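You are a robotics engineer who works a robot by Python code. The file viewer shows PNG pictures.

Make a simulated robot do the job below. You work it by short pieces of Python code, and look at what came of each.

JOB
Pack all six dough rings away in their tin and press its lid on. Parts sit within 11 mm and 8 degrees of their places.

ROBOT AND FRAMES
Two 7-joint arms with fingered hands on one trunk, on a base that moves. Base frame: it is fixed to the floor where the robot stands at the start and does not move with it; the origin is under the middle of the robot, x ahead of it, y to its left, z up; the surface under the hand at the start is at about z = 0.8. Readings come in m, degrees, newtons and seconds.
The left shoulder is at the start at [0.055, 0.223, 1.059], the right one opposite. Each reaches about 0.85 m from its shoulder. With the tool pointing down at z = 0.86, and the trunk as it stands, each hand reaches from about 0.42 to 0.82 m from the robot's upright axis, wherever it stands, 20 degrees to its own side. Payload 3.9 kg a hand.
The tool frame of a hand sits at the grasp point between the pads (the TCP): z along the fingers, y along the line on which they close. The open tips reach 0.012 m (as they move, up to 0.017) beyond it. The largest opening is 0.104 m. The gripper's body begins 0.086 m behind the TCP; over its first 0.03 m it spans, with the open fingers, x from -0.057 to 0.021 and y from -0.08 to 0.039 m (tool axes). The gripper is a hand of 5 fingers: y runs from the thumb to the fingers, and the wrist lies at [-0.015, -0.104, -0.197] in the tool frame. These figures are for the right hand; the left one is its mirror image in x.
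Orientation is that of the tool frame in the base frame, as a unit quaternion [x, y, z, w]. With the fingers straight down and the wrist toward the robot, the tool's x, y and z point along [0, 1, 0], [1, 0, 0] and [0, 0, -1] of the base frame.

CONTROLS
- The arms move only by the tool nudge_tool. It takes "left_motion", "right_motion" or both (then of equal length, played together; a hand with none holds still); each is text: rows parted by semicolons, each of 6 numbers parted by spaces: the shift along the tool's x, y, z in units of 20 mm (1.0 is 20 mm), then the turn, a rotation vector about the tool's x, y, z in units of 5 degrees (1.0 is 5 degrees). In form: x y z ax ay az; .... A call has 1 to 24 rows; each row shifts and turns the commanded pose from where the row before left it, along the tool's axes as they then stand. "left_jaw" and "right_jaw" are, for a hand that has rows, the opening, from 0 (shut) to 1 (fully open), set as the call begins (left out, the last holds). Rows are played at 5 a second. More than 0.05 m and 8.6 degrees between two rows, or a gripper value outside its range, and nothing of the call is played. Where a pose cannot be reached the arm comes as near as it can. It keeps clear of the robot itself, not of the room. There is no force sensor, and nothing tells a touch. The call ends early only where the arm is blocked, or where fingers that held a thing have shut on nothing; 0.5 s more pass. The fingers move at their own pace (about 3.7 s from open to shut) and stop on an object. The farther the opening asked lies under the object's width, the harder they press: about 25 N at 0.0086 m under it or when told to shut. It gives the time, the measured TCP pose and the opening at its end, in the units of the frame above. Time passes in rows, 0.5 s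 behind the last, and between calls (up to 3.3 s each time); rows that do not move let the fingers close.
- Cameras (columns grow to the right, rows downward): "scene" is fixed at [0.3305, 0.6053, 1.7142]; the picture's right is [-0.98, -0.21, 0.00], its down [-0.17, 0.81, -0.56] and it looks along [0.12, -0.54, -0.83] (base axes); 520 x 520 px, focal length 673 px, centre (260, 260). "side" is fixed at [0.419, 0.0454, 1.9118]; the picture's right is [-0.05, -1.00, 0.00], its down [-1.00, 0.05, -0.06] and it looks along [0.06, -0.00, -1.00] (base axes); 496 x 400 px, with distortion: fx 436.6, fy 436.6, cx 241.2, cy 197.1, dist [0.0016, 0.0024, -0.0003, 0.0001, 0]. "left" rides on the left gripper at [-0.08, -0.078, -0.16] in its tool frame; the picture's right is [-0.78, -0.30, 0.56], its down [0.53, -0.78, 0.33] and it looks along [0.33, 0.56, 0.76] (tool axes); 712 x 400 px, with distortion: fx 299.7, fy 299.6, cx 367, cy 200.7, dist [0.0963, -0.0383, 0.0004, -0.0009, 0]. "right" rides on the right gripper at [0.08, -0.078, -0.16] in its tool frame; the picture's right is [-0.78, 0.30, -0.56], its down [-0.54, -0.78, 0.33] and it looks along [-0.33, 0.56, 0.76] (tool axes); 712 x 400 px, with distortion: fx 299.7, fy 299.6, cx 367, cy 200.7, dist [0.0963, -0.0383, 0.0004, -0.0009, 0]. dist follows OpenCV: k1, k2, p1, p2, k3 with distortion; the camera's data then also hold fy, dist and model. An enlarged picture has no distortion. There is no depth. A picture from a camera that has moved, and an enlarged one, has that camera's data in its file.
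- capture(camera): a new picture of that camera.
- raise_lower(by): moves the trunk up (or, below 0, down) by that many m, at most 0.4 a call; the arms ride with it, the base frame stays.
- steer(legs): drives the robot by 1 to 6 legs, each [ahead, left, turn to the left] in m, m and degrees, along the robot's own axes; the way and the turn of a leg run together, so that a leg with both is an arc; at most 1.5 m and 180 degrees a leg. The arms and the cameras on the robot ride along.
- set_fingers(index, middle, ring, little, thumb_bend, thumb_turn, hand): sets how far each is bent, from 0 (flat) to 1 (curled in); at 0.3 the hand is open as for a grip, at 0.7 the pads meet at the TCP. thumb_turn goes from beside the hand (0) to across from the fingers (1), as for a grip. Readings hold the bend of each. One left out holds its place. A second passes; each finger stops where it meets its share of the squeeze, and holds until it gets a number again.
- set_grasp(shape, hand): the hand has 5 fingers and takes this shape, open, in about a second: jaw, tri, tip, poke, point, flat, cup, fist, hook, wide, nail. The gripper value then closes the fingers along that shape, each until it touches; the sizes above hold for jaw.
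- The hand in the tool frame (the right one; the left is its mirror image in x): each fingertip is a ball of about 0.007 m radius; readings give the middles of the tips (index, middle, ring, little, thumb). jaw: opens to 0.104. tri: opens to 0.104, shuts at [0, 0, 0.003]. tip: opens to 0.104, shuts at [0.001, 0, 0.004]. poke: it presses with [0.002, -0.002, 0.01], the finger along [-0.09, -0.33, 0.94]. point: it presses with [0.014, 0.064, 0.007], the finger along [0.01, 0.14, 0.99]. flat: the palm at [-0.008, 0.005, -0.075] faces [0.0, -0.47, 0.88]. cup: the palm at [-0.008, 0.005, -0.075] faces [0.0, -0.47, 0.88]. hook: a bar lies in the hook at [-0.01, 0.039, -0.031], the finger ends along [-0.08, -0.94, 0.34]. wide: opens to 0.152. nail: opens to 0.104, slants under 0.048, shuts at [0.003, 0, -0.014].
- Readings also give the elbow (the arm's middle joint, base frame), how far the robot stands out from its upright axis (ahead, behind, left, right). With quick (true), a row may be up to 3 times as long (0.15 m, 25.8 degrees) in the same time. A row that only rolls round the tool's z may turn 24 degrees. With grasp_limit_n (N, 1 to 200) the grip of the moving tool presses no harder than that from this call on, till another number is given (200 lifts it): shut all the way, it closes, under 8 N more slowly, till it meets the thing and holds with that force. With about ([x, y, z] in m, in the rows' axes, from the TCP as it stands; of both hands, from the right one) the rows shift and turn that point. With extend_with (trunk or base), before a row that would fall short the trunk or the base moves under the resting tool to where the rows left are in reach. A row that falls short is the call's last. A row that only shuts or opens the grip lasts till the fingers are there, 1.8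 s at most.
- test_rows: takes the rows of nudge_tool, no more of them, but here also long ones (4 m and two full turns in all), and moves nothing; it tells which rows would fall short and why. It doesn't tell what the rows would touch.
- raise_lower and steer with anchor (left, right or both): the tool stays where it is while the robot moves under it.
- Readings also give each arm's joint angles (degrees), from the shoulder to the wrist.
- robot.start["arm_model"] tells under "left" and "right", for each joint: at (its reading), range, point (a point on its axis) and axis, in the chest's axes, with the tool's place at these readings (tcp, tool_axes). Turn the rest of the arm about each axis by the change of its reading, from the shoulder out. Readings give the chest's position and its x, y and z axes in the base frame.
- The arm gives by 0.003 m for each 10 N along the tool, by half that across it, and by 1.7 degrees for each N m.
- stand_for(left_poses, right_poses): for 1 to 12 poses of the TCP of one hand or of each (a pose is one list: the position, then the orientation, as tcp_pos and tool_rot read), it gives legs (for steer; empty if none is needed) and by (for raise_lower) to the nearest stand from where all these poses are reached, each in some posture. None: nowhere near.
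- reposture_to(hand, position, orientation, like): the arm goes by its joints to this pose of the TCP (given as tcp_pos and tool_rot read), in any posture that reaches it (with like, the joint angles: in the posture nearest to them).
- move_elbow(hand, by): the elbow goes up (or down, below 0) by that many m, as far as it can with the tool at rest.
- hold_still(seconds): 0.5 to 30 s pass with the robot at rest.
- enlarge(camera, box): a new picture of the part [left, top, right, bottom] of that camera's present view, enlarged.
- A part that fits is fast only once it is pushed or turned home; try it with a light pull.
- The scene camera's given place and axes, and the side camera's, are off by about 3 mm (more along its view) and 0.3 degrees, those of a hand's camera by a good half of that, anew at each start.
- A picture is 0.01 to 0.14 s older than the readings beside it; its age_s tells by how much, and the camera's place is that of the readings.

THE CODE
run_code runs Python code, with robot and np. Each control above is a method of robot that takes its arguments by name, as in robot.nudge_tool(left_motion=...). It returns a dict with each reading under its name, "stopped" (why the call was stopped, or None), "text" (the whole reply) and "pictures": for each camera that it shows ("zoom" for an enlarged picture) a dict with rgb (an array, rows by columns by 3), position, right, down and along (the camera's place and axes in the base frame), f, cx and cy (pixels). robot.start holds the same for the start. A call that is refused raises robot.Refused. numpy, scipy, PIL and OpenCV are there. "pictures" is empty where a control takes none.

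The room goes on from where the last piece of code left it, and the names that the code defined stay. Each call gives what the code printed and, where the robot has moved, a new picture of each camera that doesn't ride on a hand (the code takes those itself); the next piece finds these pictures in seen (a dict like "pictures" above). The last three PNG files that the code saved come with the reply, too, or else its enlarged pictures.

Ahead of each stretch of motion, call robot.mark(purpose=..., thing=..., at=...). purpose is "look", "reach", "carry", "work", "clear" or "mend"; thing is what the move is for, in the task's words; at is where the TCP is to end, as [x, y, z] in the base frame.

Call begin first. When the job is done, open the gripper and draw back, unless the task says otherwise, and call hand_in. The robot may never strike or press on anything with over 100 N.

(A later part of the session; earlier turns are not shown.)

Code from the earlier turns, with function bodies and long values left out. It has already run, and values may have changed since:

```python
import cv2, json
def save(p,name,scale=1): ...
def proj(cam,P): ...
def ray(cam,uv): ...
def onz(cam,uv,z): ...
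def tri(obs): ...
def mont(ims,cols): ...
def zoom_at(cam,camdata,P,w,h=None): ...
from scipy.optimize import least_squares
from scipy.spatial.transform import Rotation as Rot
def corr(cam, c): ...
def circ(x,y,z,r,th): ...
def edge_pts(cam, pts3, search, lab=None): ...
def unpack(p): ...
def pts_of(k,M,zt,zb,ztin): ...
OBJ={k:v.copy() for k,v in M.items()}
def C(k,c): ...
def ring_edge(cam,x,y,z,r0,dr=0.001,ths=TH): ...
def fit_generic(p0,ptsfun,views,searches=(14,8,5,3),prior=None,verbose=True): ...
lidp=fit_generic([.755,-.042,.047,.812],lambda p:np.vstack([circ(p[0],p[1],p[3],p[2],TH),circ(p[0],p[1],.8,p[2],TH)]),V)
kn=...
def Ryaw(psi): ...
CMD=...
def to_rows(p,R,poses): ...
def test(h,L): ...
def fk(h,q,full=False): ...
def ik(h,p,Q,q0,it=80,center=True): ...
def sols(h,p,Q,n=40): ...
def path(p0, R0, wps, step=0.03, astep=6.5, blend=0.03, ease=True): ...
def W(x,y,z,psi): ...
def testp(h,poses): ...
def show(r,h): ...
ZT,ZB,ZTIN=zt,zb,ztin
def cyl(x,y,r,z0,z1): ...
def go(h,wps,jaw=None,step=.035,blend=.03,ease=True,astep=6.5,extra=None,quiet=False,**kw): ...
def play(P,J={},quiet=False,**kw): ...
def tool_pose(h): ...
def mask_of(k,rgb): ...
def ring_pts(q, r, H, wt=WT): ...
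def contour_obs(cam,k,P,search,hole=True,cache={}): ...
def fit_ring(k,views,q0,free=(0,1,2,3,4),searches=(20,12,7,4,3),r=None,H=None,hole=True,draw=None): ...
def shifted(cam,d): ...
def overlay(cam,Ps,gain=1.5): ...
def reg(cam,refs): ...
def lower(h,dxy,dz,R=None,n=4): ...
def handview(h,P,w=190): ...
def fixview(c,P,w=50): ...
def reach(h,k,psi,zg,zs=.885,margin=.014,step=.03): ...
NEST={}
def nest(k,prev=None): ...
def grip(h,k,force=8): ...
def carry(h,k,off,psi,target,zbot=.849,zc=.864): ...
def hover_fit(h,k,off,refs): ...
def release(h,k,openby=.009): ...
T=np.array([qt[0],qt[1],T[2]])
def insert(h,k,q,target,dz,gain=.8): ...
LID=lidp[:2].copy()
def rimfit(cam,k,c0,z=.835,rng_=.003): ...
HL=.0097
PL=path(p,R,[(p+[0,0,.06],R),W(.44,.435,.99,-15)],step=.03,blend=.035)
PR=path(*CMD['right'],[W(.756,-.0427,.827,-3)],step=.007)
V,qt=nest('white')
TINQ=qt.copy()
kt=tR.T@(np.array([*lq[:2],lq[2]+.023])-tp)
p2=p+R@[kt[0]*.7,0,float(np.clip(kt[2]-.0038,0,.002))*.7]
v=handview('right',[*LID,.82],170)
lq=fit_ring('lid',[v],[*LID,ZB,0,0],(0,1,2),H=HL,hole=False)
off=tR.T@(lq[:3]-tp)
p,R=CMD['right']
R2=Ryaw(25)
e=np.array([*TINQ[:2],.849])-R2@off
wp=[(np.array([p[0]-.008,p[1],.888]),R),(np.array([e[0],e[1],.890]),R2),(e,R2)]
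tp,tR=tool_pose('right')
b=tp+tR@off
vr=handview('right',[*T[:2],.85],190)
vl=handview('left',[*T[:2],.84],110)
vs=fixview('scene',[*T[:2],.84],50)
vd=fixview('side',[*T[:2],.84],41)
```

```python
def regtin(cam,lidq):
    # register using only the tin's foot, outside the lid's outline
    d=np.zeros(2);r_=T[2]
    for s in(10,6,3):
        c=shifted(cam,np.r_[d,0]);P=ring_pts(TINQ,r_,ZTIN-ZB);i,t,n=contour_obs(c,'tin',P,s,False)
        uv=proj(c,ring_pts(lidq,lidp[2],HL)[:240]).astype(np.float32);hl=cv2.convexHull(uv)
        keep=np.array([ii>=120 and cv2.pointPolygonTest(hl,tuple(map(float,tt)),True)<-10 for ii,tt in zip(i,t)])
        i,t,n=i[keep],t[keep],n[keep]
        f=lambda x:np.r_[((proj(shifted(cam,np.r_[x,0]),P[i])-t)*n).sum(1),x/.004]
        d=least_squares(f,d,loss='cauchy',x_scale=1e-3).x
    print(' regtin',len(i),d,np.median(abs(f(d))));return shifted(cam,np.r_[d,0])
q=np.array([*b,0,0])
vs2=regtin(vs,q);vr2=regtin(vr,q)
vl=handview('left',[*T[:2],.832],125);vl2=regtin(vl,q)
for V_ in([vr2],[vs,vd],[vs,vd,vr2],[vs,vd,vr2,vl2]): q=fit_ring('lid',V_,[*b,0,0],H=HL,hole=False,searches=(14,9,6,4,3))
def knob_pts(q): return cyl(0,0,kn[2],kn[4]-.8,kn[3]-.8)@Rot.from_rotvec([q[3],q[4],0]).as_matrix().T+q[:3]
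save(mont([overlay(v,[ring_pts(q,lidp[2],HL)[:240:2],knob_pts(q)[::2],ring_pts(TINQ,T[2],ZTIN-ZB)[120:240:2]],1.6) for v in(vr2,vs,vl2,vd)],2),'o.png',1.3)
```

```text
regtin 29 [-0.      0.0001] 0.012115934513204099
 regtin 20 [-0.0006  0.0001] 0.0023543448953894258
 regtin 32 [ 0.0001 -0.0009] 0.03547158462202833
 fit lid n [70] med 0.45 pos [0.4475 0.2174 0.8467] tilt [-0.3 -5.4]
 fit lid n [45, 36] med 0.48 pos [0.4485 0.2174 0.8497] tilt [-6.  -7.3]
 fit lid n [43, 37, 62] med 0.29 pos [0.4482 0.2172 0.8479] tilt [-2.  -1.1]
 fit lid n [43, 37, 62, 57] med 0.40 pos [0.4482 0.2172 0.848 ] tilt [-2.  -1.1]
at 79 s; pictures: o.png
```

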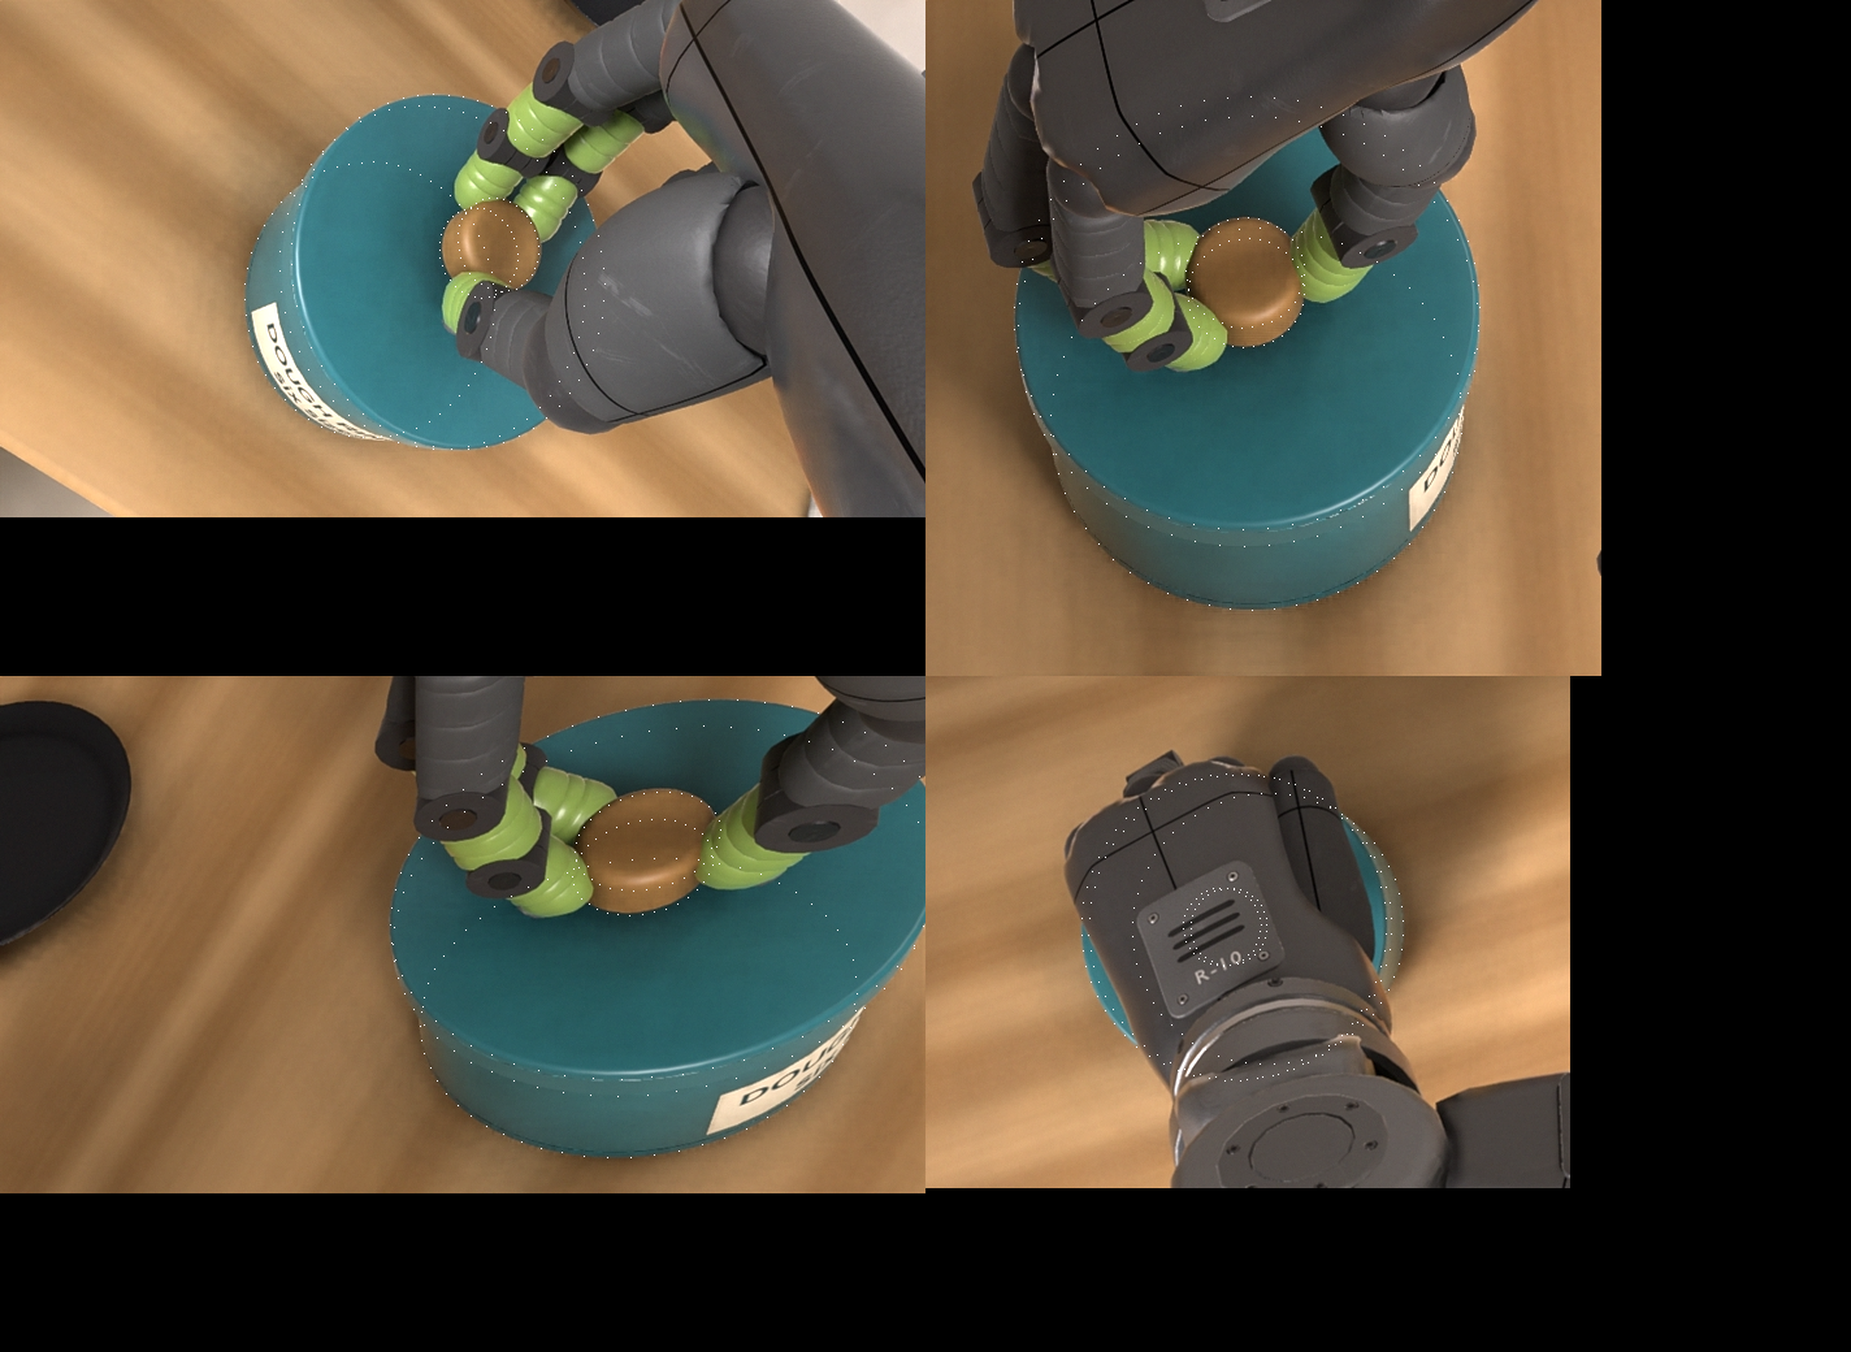

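```python
def lid_meas(q0,draw=True):
    vr=handview('right',[*T[:2],.845],190);vl=handview('left',[*T[:2],.832],125);vs=fixview('scene',[*T[:2],.84],50);vd=fixview('side',[*T[:2],.84],41)
    q0=np.array(q0,float)
    vs2=regtin(vs,q0);vr=regtin(vr,q0);vl=regtin(vl,q0)
    q=fit_ring('lid',[vs,vd,vr,vl],q0,H=HL,hole=False,searches=(14,9,6,4,3))
    print(' lid-tin',q[:2]-TINQ[:2]);tp,tR=tool_pose('right');print(' in tool',tR.T@(q[:3]-tp))
    save(mont([overlay(v,[ring_pts(q,lidp[2],HL)[:240:2],knob_pts(q)[::2],ring_pts(TINQ,T[2],ZTIN-ZB)[120:240:2]],1.6) for v in(vr,vs,vl,vd)],2),'o.png')
    return q
def lid_to(q,z,g=1):
    p,R=CMD['right'];dR=Rot.from_rotvec([-q[3]*g,-q[4]*g,0]).as_matrix()
    tgt=np.array([*(q[:2]+(TINQ[:2]-q[:2])*g),z])
    return (tgt+dR@(p-q[:3]),dR@R)
r=go('right',[lid_to(q,.8438)],step=.002,ease=False,quiet=True)
q=lid_meas([*TINQ[:2],.8438,0,0])
```

```text
err right [ 0.0005 -0.0007  0.0004] [-0.0644 -0.349  -0.0974]
 regtin 29 [0.     0.0001] 0.07563660722276397
 regtin 15 [-0.0002  0.0004] 0.01872933738055405
 regtin 33 [ 0.0001 -0.001 ] 0.0070469140961445945
 fit lid n [46, 27, 63, 55] med 0.27 pos [0.4496 0.2157 0.8435] tilt [0.3 0.1]
 lid-tin [ 0.0012 -0.0001]
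 in tool [ 0.0011 -0.0005  0.028 ]
at 80 s; pictures: scene, side, o.png
```

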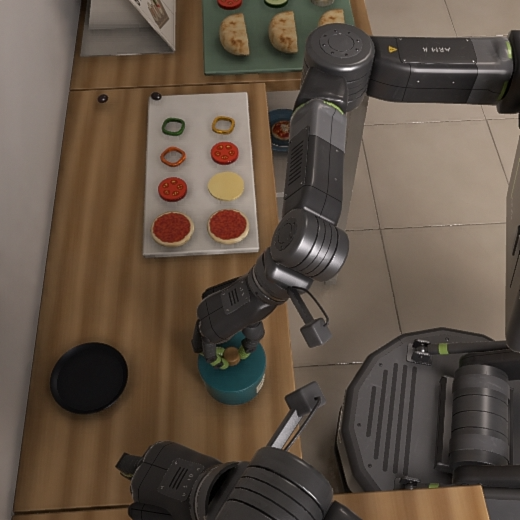

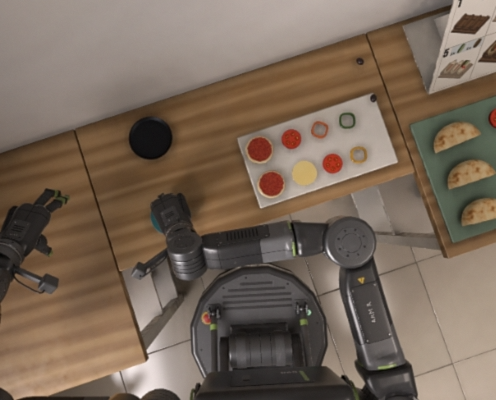

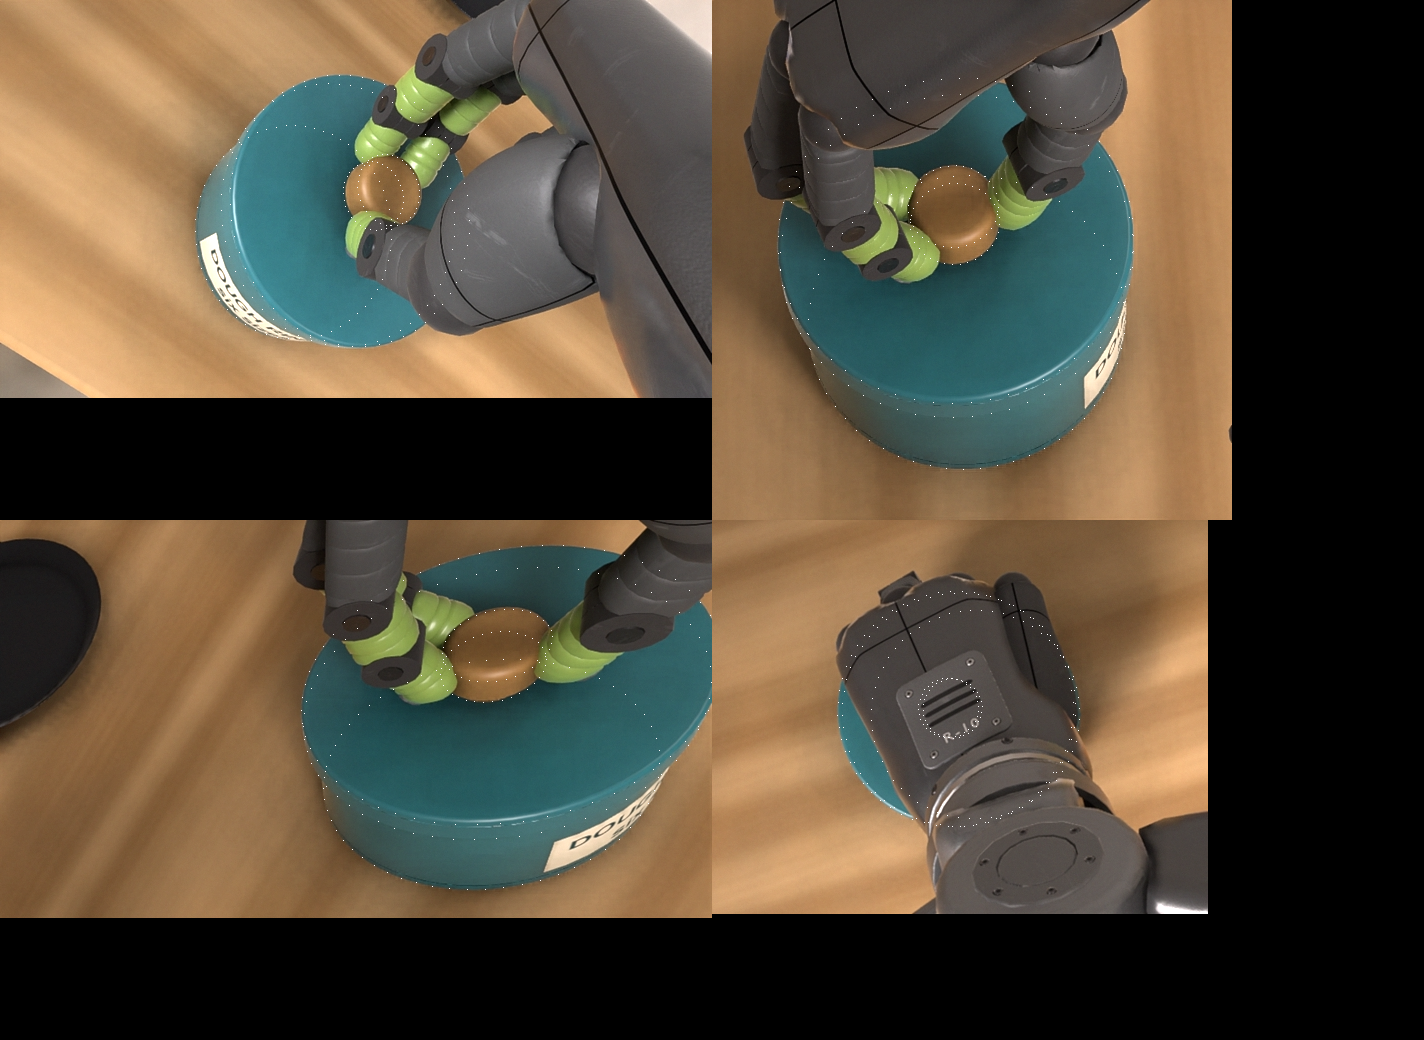

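```python
p1,R1=lid_to(q,.8430,.75)
r=play({'right':[(p1,R1)]+[(p1-[0,0,d],R1) for d in(.001,.0025,.0045,.0065,.0085)]})
q=lid_meas([*TINQ[:2],.836,0,0])
```

```text
t 81.3 stopped None
  tcp_pos [0.447, 0.2149, 0.8633]
  tool_rot [0.538, 0.843, 0.011, -0.015]
  opening 0.0135
  bend [0.65, 0.65, 1.0, 1.0, 0.63, 1.0]
  fingertips [[0.0083, 0.0131, 0.0041], [-0.009, 0.0135, 0.0028], [-0.0249, -0.0046, -0.0647], [-0.0373, -0.0066, -0.071], [-0.0004, -0.0159, 0.0018]]
  joint angles [101.0, -8.4, -91.5, 88.4, -123.6, 75.9, -102.3]
  elbow [0.3762, -0.1556, 1.0695]
  chest [0.0161, 0.0023, 1.0645] [-0.0013, -0.0008, 0.0]
  err right [-0.0024  0.0001  0.0012] [ 0.1633 -0.2858 -0.0967]
 regtin 29 [ 0.0004 -0.0001] 0.053121914107948316
 regtin 13 [-0.0001  0.0004] 0.09735839144790573
 regtin 33 [ 0.0004 -0.0012] 0.043216565003197066
 fit lid n [49, 27, 74, 63] med 0.47 pos [0.4477 0.2156 0.8356] tilt [ 0.4 -0.2]
 lid-tin [-0.0007 -0.0002]
 in tool [-0.0007  0.0008  0.0277]
at 81 s; pictures: scene, side, o.png
```

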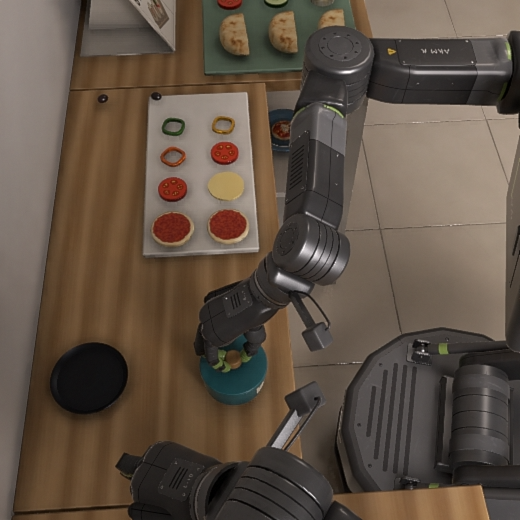

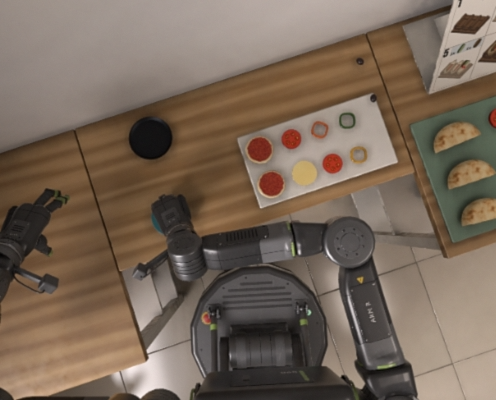

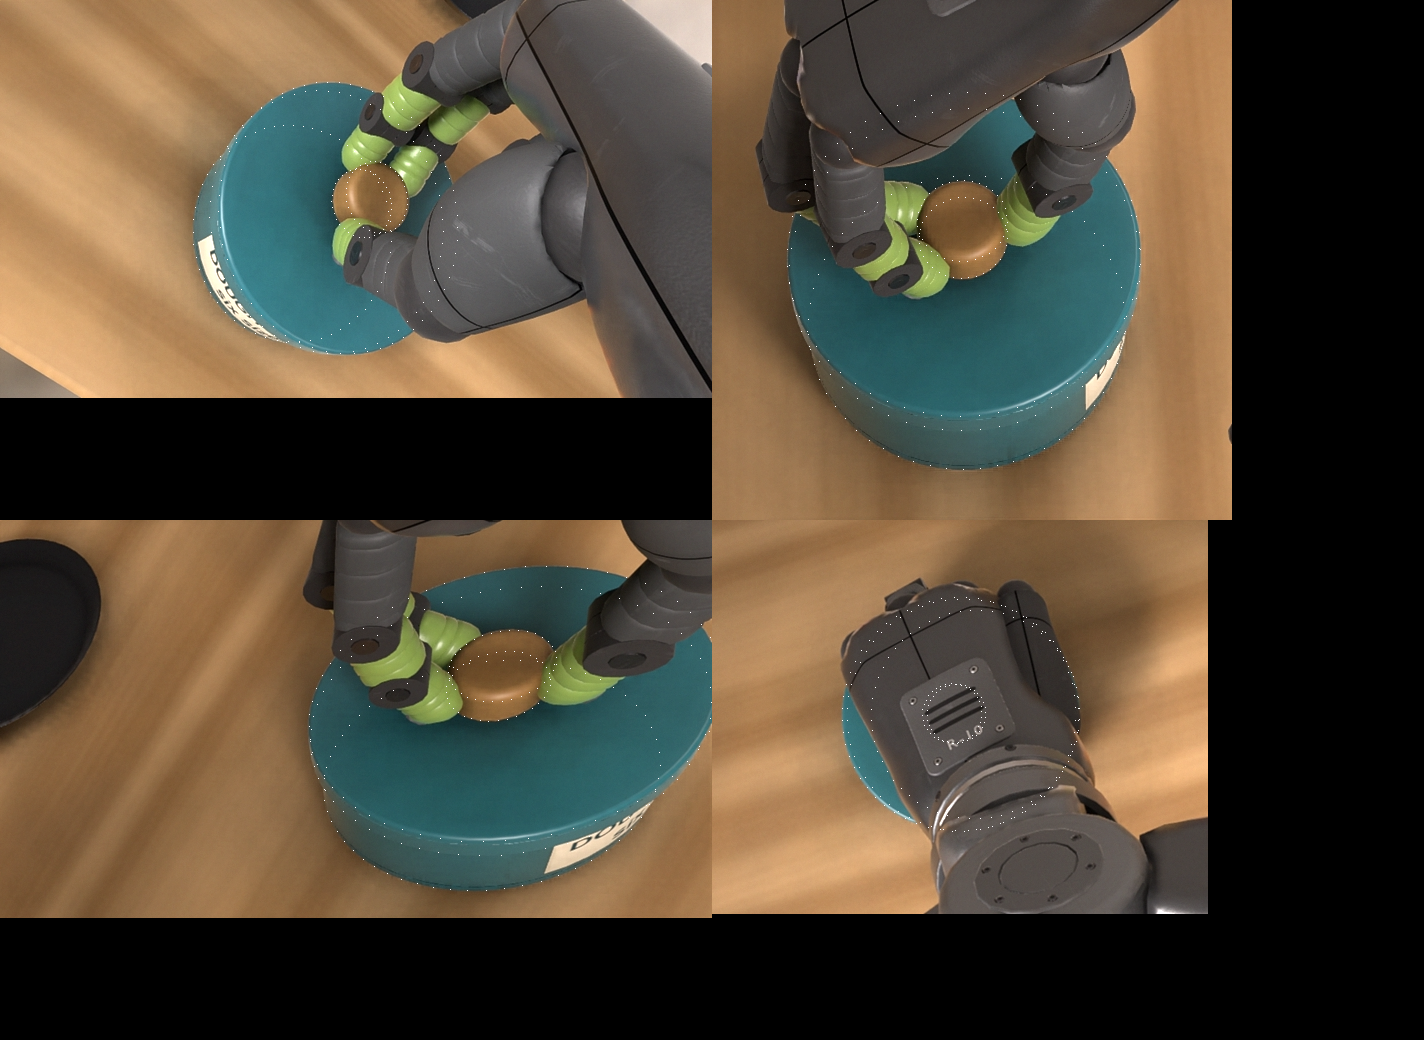

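```python
TINQ[0]-=.0004
p,R=CMD['right']
robot.mark(purpose='work',thing='press the lid home on the tin',at=[float(p[0]),float(p[1]),float(p[2]-.002)])
r=play({'right':[(p-[0,0,d],R) for d in(.0015,.003,.0045,.006,.0075,.009,.009,.009)]})
q=lid_meas([*TINQ[:2],.834,0,0])
```

```text
t 83.0 stopped None
  tcp_pos [0.4475, 0.2151, 0.8603]
  tool_rot [0.538, 0.843, 0.012, -0.015]
  opening 0.0142
  bend [0.66, 0.66, 1.0, 1.0, 0.63, 1.0]
  fingertips [[0.0075, 0.013, 0.0041], [-0.009, 0.0135, 0.0028], [-0.0249, -0.0046, -0.0647], [-0.0373, -0.0066, -0.071], [-0.0004, -0.0159, 0.0018]]
  joint angles [100.7, -8.5, -91.8, 88.0, -124.0, 75.4, -102.4]
  elbow [0.3743, -0.1561, 1.067]
  chest [0.0149, 0.0022, 1.0633] [-0.0013, -0.0008, 0.0]
  err right [-0.0019  0.0003  0.0072] [ 0.2599 -0.3474 -0.0986]
 regtin 28 [ 0.0001 -0.0002] 0.005292629015982427
 regtin 17 [-0.001  -0.0004] 0.23873663689300234
 regtin 32 [ 0.0011 -0.0018] 0.024340338617822702
 fit lid n [46, 27, 74, 65] med 0.43 pos [0.448  0.2159 0.8342] tilt [ 0.9 -0.4]
 lid-tin [0.     0.0001]
 in tool [-0.0005  0.0007  0.0261]
at 83 s; pictures: scene, side, o.png
```

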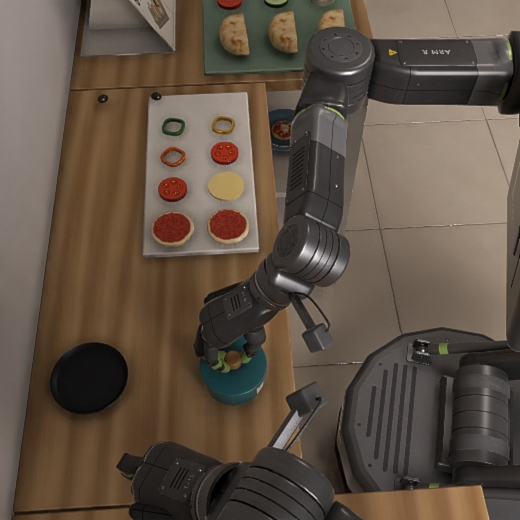

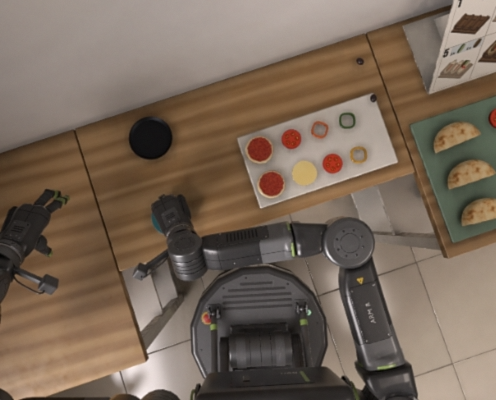

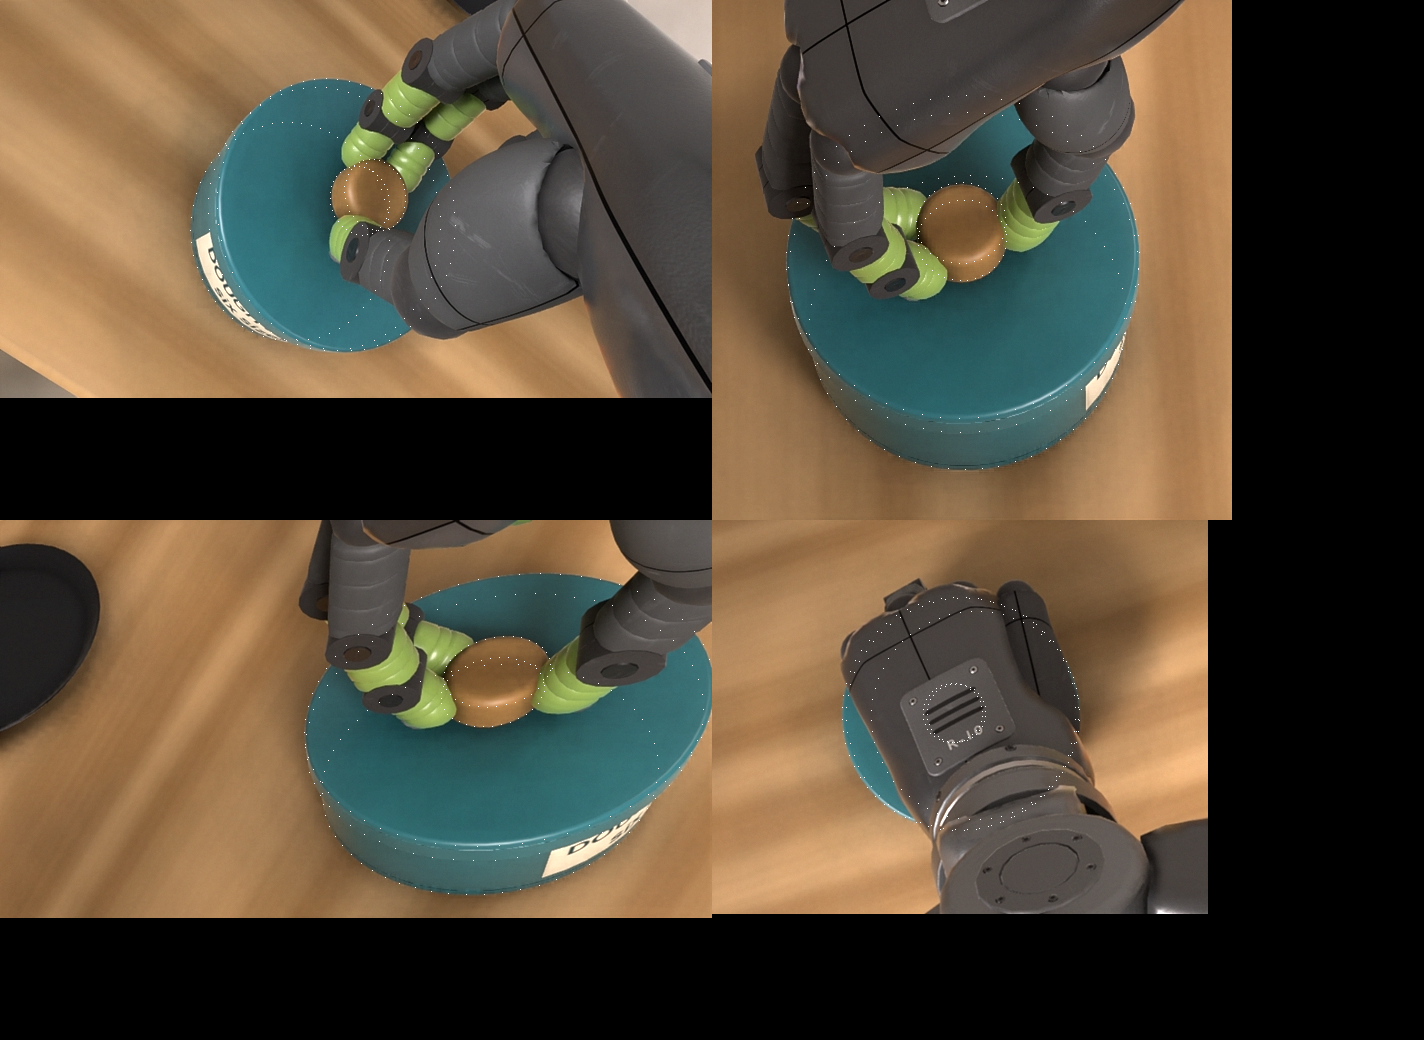

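```python
p,R=CMD['right']
r=play({'right':[(p-[0,0,d],R) for d in(.002,.004,.004)]},quiet=True);print(r['right_tcp_pos'])
q=lid_meas([*TINQ[:2],.834,0,0]);zc_=r['right_tcp_pos'][2]
before=fixview('scene',[*T[:2],.83],44)
robot.mark(purpose='work',thing='light pull to check the lid',at=[float(p[0]),float(p[1]),zc_+.0055])
r=go('right',[(np.array([p[0]-.0005,p[1],zc_+.0055]),R)],step=.004,ease=False)
after=fixview('scene',[*T[:2],.83],44)
vl=handview('left',[*T[:2],.832],125)
fit_ring('lid',[after],[*TINQ[:2],.839,0,0],(0,2),H=HL,hole=False)
save(mont([overlay(v,[ring_pts(TINQ,T[2],ZTIN-ZB)[120:240]],1.6) for v in(before,after,vl)],3),'o.png')
```

```text
err right [-0.0017  0.      0.0102] [ 0.3936 -0.5683 -0.0067]
[0.4477, 0.2148, 0.8593]
 regtin 27 [ 0.     -0.0002] 0.008854637633511183
 regtin 14 [-0.0003  0.0011] 0.04476696480978025
 regtin 32 [ 0.0021 -0.0012] 0.030590440025509487
 fit lid n [47, 27, 73, 70] med 0.47 pos [0.448  0.2157 0.8337] tilt [ 0.1 -0.2]
 lid-tin [ 0.0001 -0.    ]
 in tool [-0.0003  0.0005  0.0256]
t 85.0 stopped None
  tcp_pos [0.447, 0.2147, 0.8633]
  tool_rot [0.538, 0.843, 0.007, -0.014]
  opening 0.0142
  bend [0.66, 0.65, 1.0, 1.0, 0.63, 1.0]
  fingertips [[0.0101, 0.0133, 0.0042], [-0.0085, 0.014, 0.0026], [-0.0249, -0.0046, -0.0647], [-0.0373, -0.0066, -0.071], [0.0006, -0.0165, 0.0018]]
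  joint angles [101.3, -8.6, -91.6, 88.1, -123.1, 76.1, -102.5]
  elbow [0.3727, -0.1554, 1.0756]
  chest [0.0179, 0.0029, 1.0641] [-0.0013, -0.0008, 0.0]
  err right [-0.0019 -0.0001 -0.0015] [-0.2847 -0.1363 -0.0902]
 fit lid n [47] med 0.21 pos [0.4466 0.2158 0.8338] tilt [0. 0.]
at 85 s; pictures: scene, side
```

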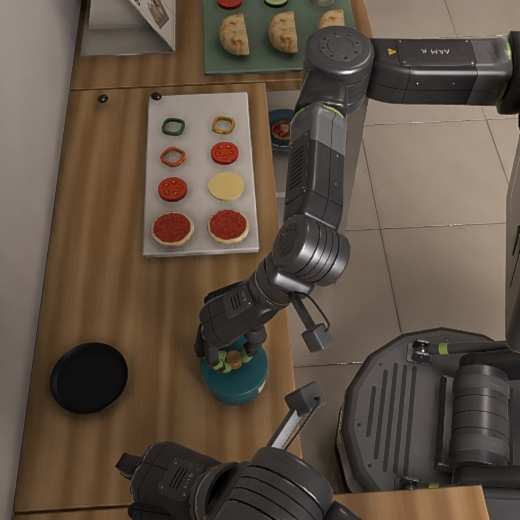

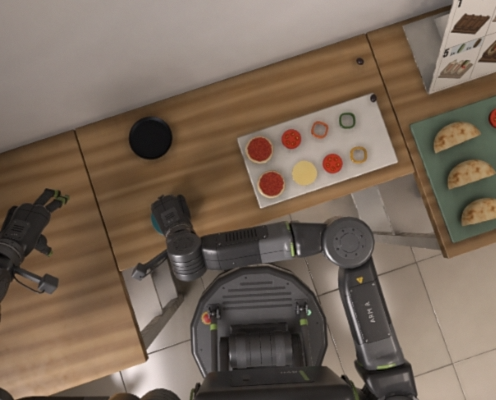

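View /workdir/runs/start0/o.png

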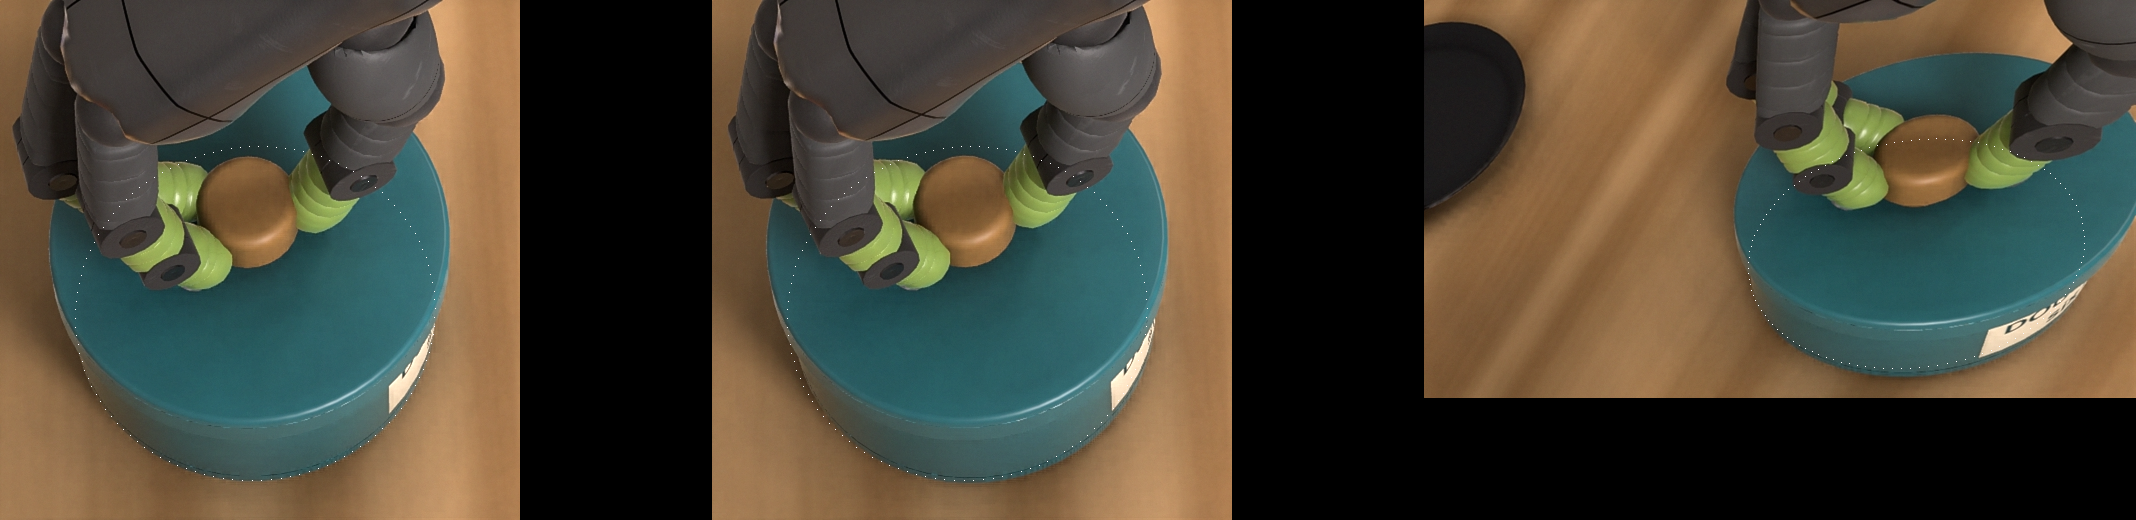

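```python
p,R=CMD['right']
r=go('right',[(p+[0,0,.005],R)],step=.0025,ease=False)
after2=fixview('scene',[*T[:2],.83],44);vd=fixview('side',[*T[:2],.84],41)
vl=handview('left',[*T[:2],.832],125);vr=handview('right',[*T[:2],.845],190)
q=fit_ring('lid',[after2,vd,vr],[*TINQ[:2],.841,0,0],H=HL,hole=False)
Rq=Rot.from_rotvec([q[3],q[4],0]).as_matrix();tq=np.r_[q[:3]+Rq@[0,0,-.0337],q[3:]]
save(mont([overlay(before,[ring_pts(TINQ,T[2],ZTIN-ZB)[120:240]],1.6),overlay(after2,[ring_pts(TINQ,T[2],ZTIN-ZB)[120:240]],1.6),overlay(after2,[ring_pts(tq,T[2],ZTIN-ZB)[120:240],ring_pts(q,lidp[2],HL)[:240:2]],1.6),overlay(vr,[ring_pts(tq,T[2],ZTIN-ZB)[120:240],ring_pts(q,lidp[2],HL)[:240:2]],1.6)],2),'o.png')
```

```text
t 85.8 stopped None
  tcp_pos [0.4485, 0.2139, 0.868]
  tool_rot [0.538, 0.843, 0.008, -0.014]
  opening 0.0142
  bend [0.66, 0.65, 1.0, 1.0, 0.63, 1.0]
  fingertips [[0.0101, 0.0133, 0.0042], [-0.0085, 0.014, 0.0026], [-0.0249, -0.0046, -0.0647], [-0.0373, -0.0066, -0.071], [0.0006, -0.0165, 0.0018]]
  joint angles [101.8, -8.5, -91.1, 88.1, -122.5, 76.3, -102.9]
  elbow [0.3768, -0.1546, 1.0719]
  chest [0.0178, 0.0029, 1.0642] [-0.0013, -0.0008, 0.0]
  err right [-0.0004 -0.0009 -0.0018] [-0.1881 -0.1978 -0.0921]
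 fit lid n [42, 27, 76] med 0.71 pos [0.4472 0.2153 0.8442] tilt [-1.   1.7]
at 86 s; pictures: scene, side, o.png
```

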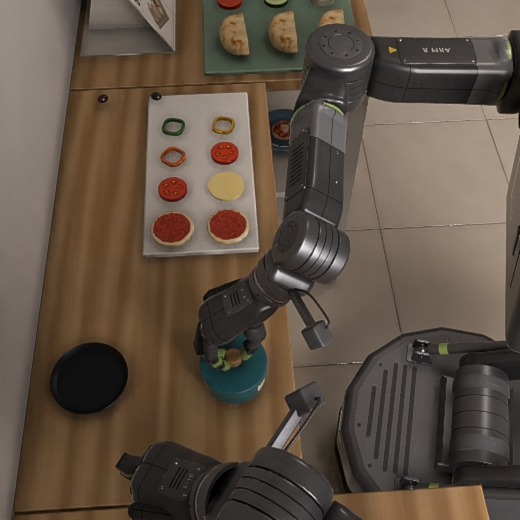

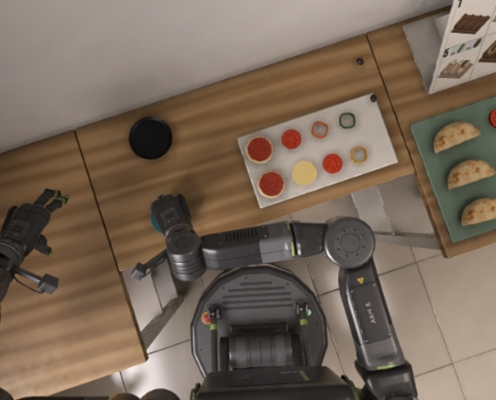

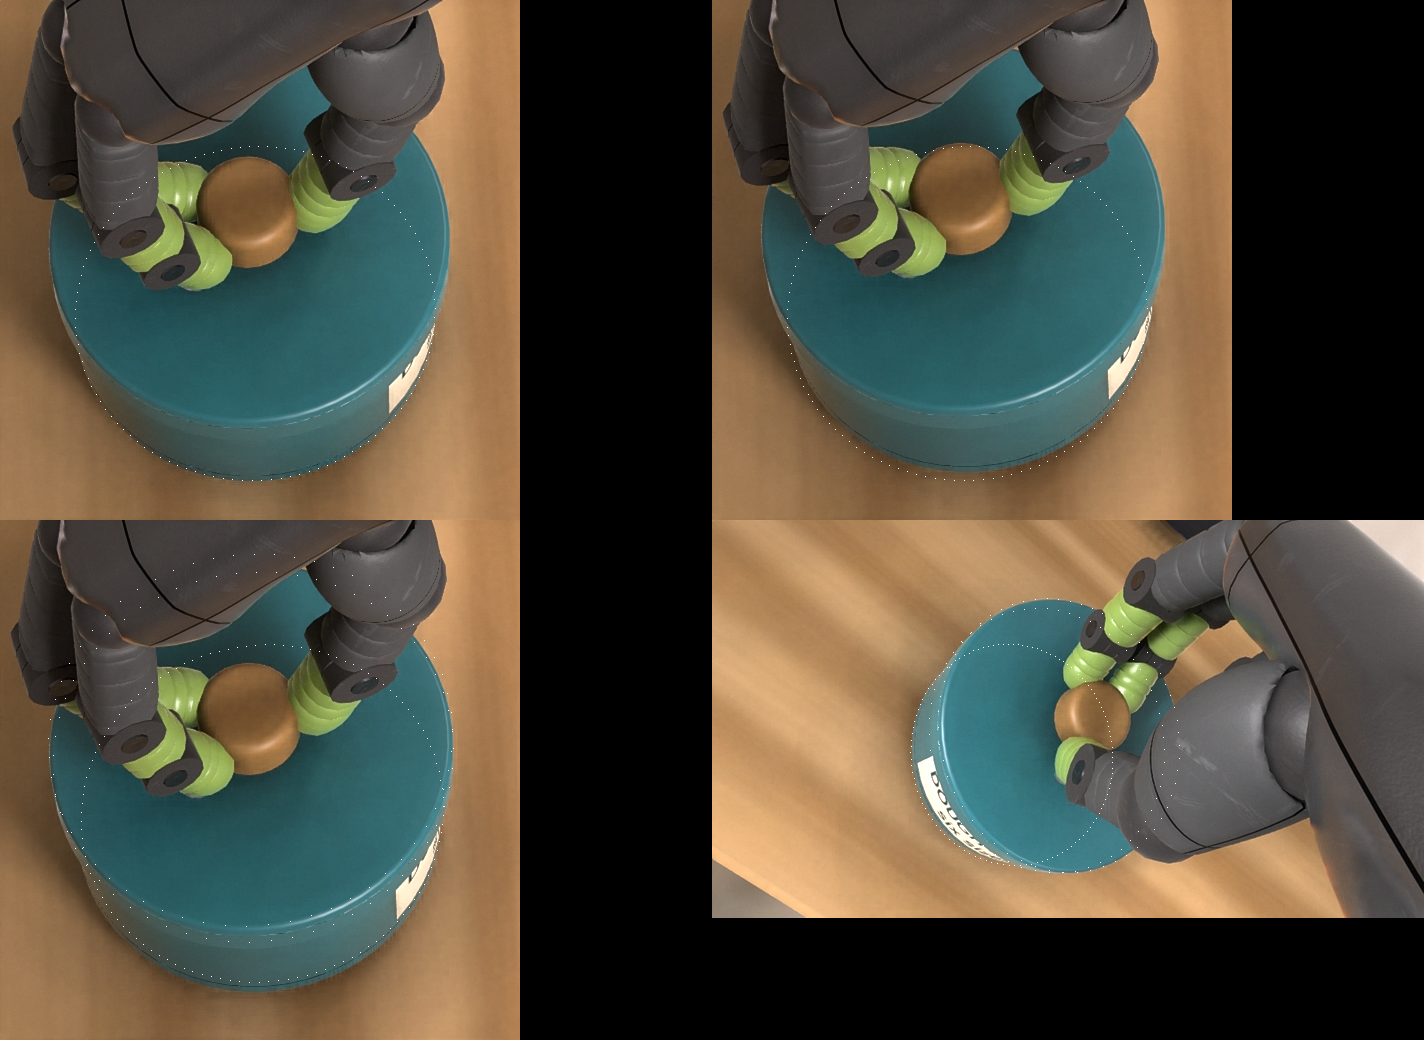

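```python
p,R=CMD['right']
robot.mark(purpose='carry',thing='closed tin back down on the counter',at=[float(p[0]),float(p[1]),.861])
r=go('right',[(np.array([p[0],p[1],.8598]),R)],step=.003,ease=False,quiet=True);print(r['right_tcp_pos'])
robot.mark(purpose='clear',thing='lid and tin',at=[.44,.04,1.0])
r=play({'right':[tuple(CMD['right'])]},{'right':.04},quiet=True);print(r['right_opening'])
p,R=CMD['right']
r=go('right',[(p+[0,0,.07],R),W(.44,.04,1.0,15)],jaw=.104,step=.028,blend=.035)
vs=fixview('scene',[*T[:2],.83],50);vd=fixview('side',[*T[:2],.84],41);vl=handview('left',[*T[:2],.832],125)
```

```text
err right [-0.0021 -0.0009  0.0018] [-0.0281 -0.1638  0.0036]
[0.4468, 0.2139, 0.8616]
  err right [-0.0013 -0.0008 -0.0001] [-0.0281 -0.1638  0.0036]
0.0408
t 91.1 stopped None
  tcp_pos [0.4372, 0.039, 0.9997]
  tool_rot [0.609, 0.793, 0.002, -0.001]
  opening 0.0992
  bend [0.3, 0.3, 0.95, 0.96, 0.33, 0.97]
  fingertips [[0.0091, 0.0587, 0.0028], [-0.0083, 0.0595, 0.0035], [-0.0252, -0.0071, -0.055], [-0.0362, -0.0084, -0.062], [-0.0005, -0.0591, 0.0021]]
  joint angles [117.0, 18.1, -81.8, 112.6, -105.5, 89.5, -99.7]
  elbow [0.3559, -0.304, 1.1595]
  chest [0.0163, 0.0008, 1.0644] [-0.0013, -0.0008, 0.0]
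  err right [-0.0028 -0.001  -0.0003] [ 0.2516 -0.0486 -0.0463]
at 91 s; pictures: scene, side, 295_zoom.png, 296_zoom.png, 298_zoom.png
```

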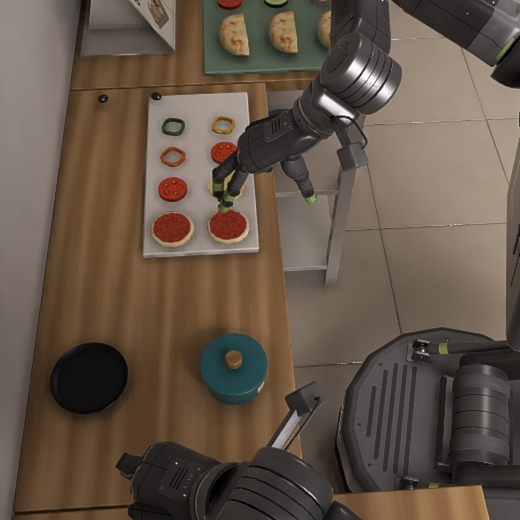

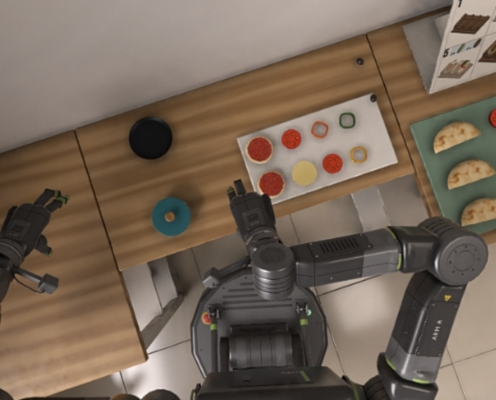

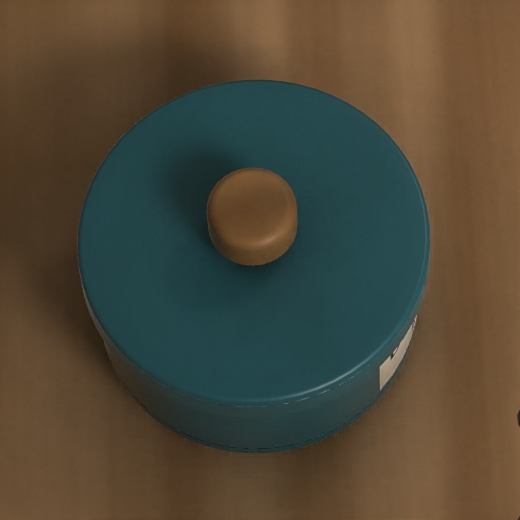

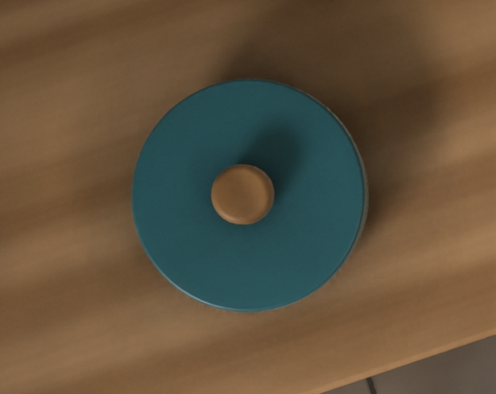

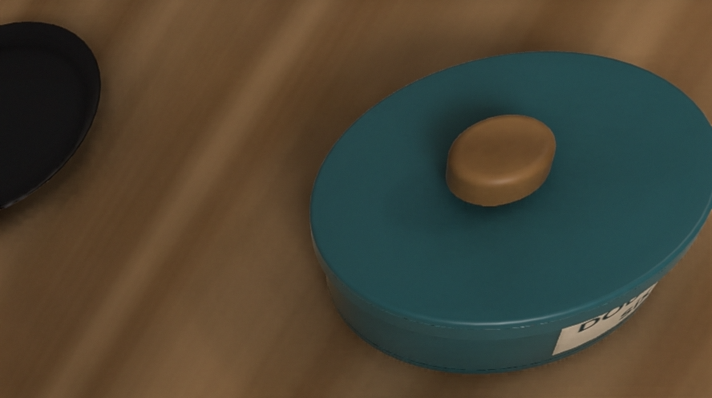

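```python
kq=fit_generic([.447,.215,.834],lambda p:knob_pts(np.r_[p,0,0]),[vs,vd],(10,6,3));print('lid base from knob',kq)
q=fit_ring('lid',[vs,vd],[*kq,0,0],H=HL,hole=False,searches=(6,4,3))
c=regtin(vs,q);tin=TINQ[:2]-(c['position']-vs['position'])[:2];print('tin',tin,'lid-tin',q[:2]-tin,'tin moved',np.linalg.norm(tin-OBJ['tin'][:2]))
```

```text
n 148 med 0.24635624198397385
lid base from knob [0.4473 0.2154 0.8339]
 fit lid n [89, 122] med 0.24 pos [0.4472 0.2155 0.8337] tilt [-0.2  0.2]
 regtin 30 [0.0008 0.0003] 0.03191892997337098
tin [0.4472 0.2155] lid-tin [0. 0.] tin moved 0.009753266104923023
at 91 s; pictures: none, as the robot has not moved
```

Request:
hand_in()

```text
Handed in.
```

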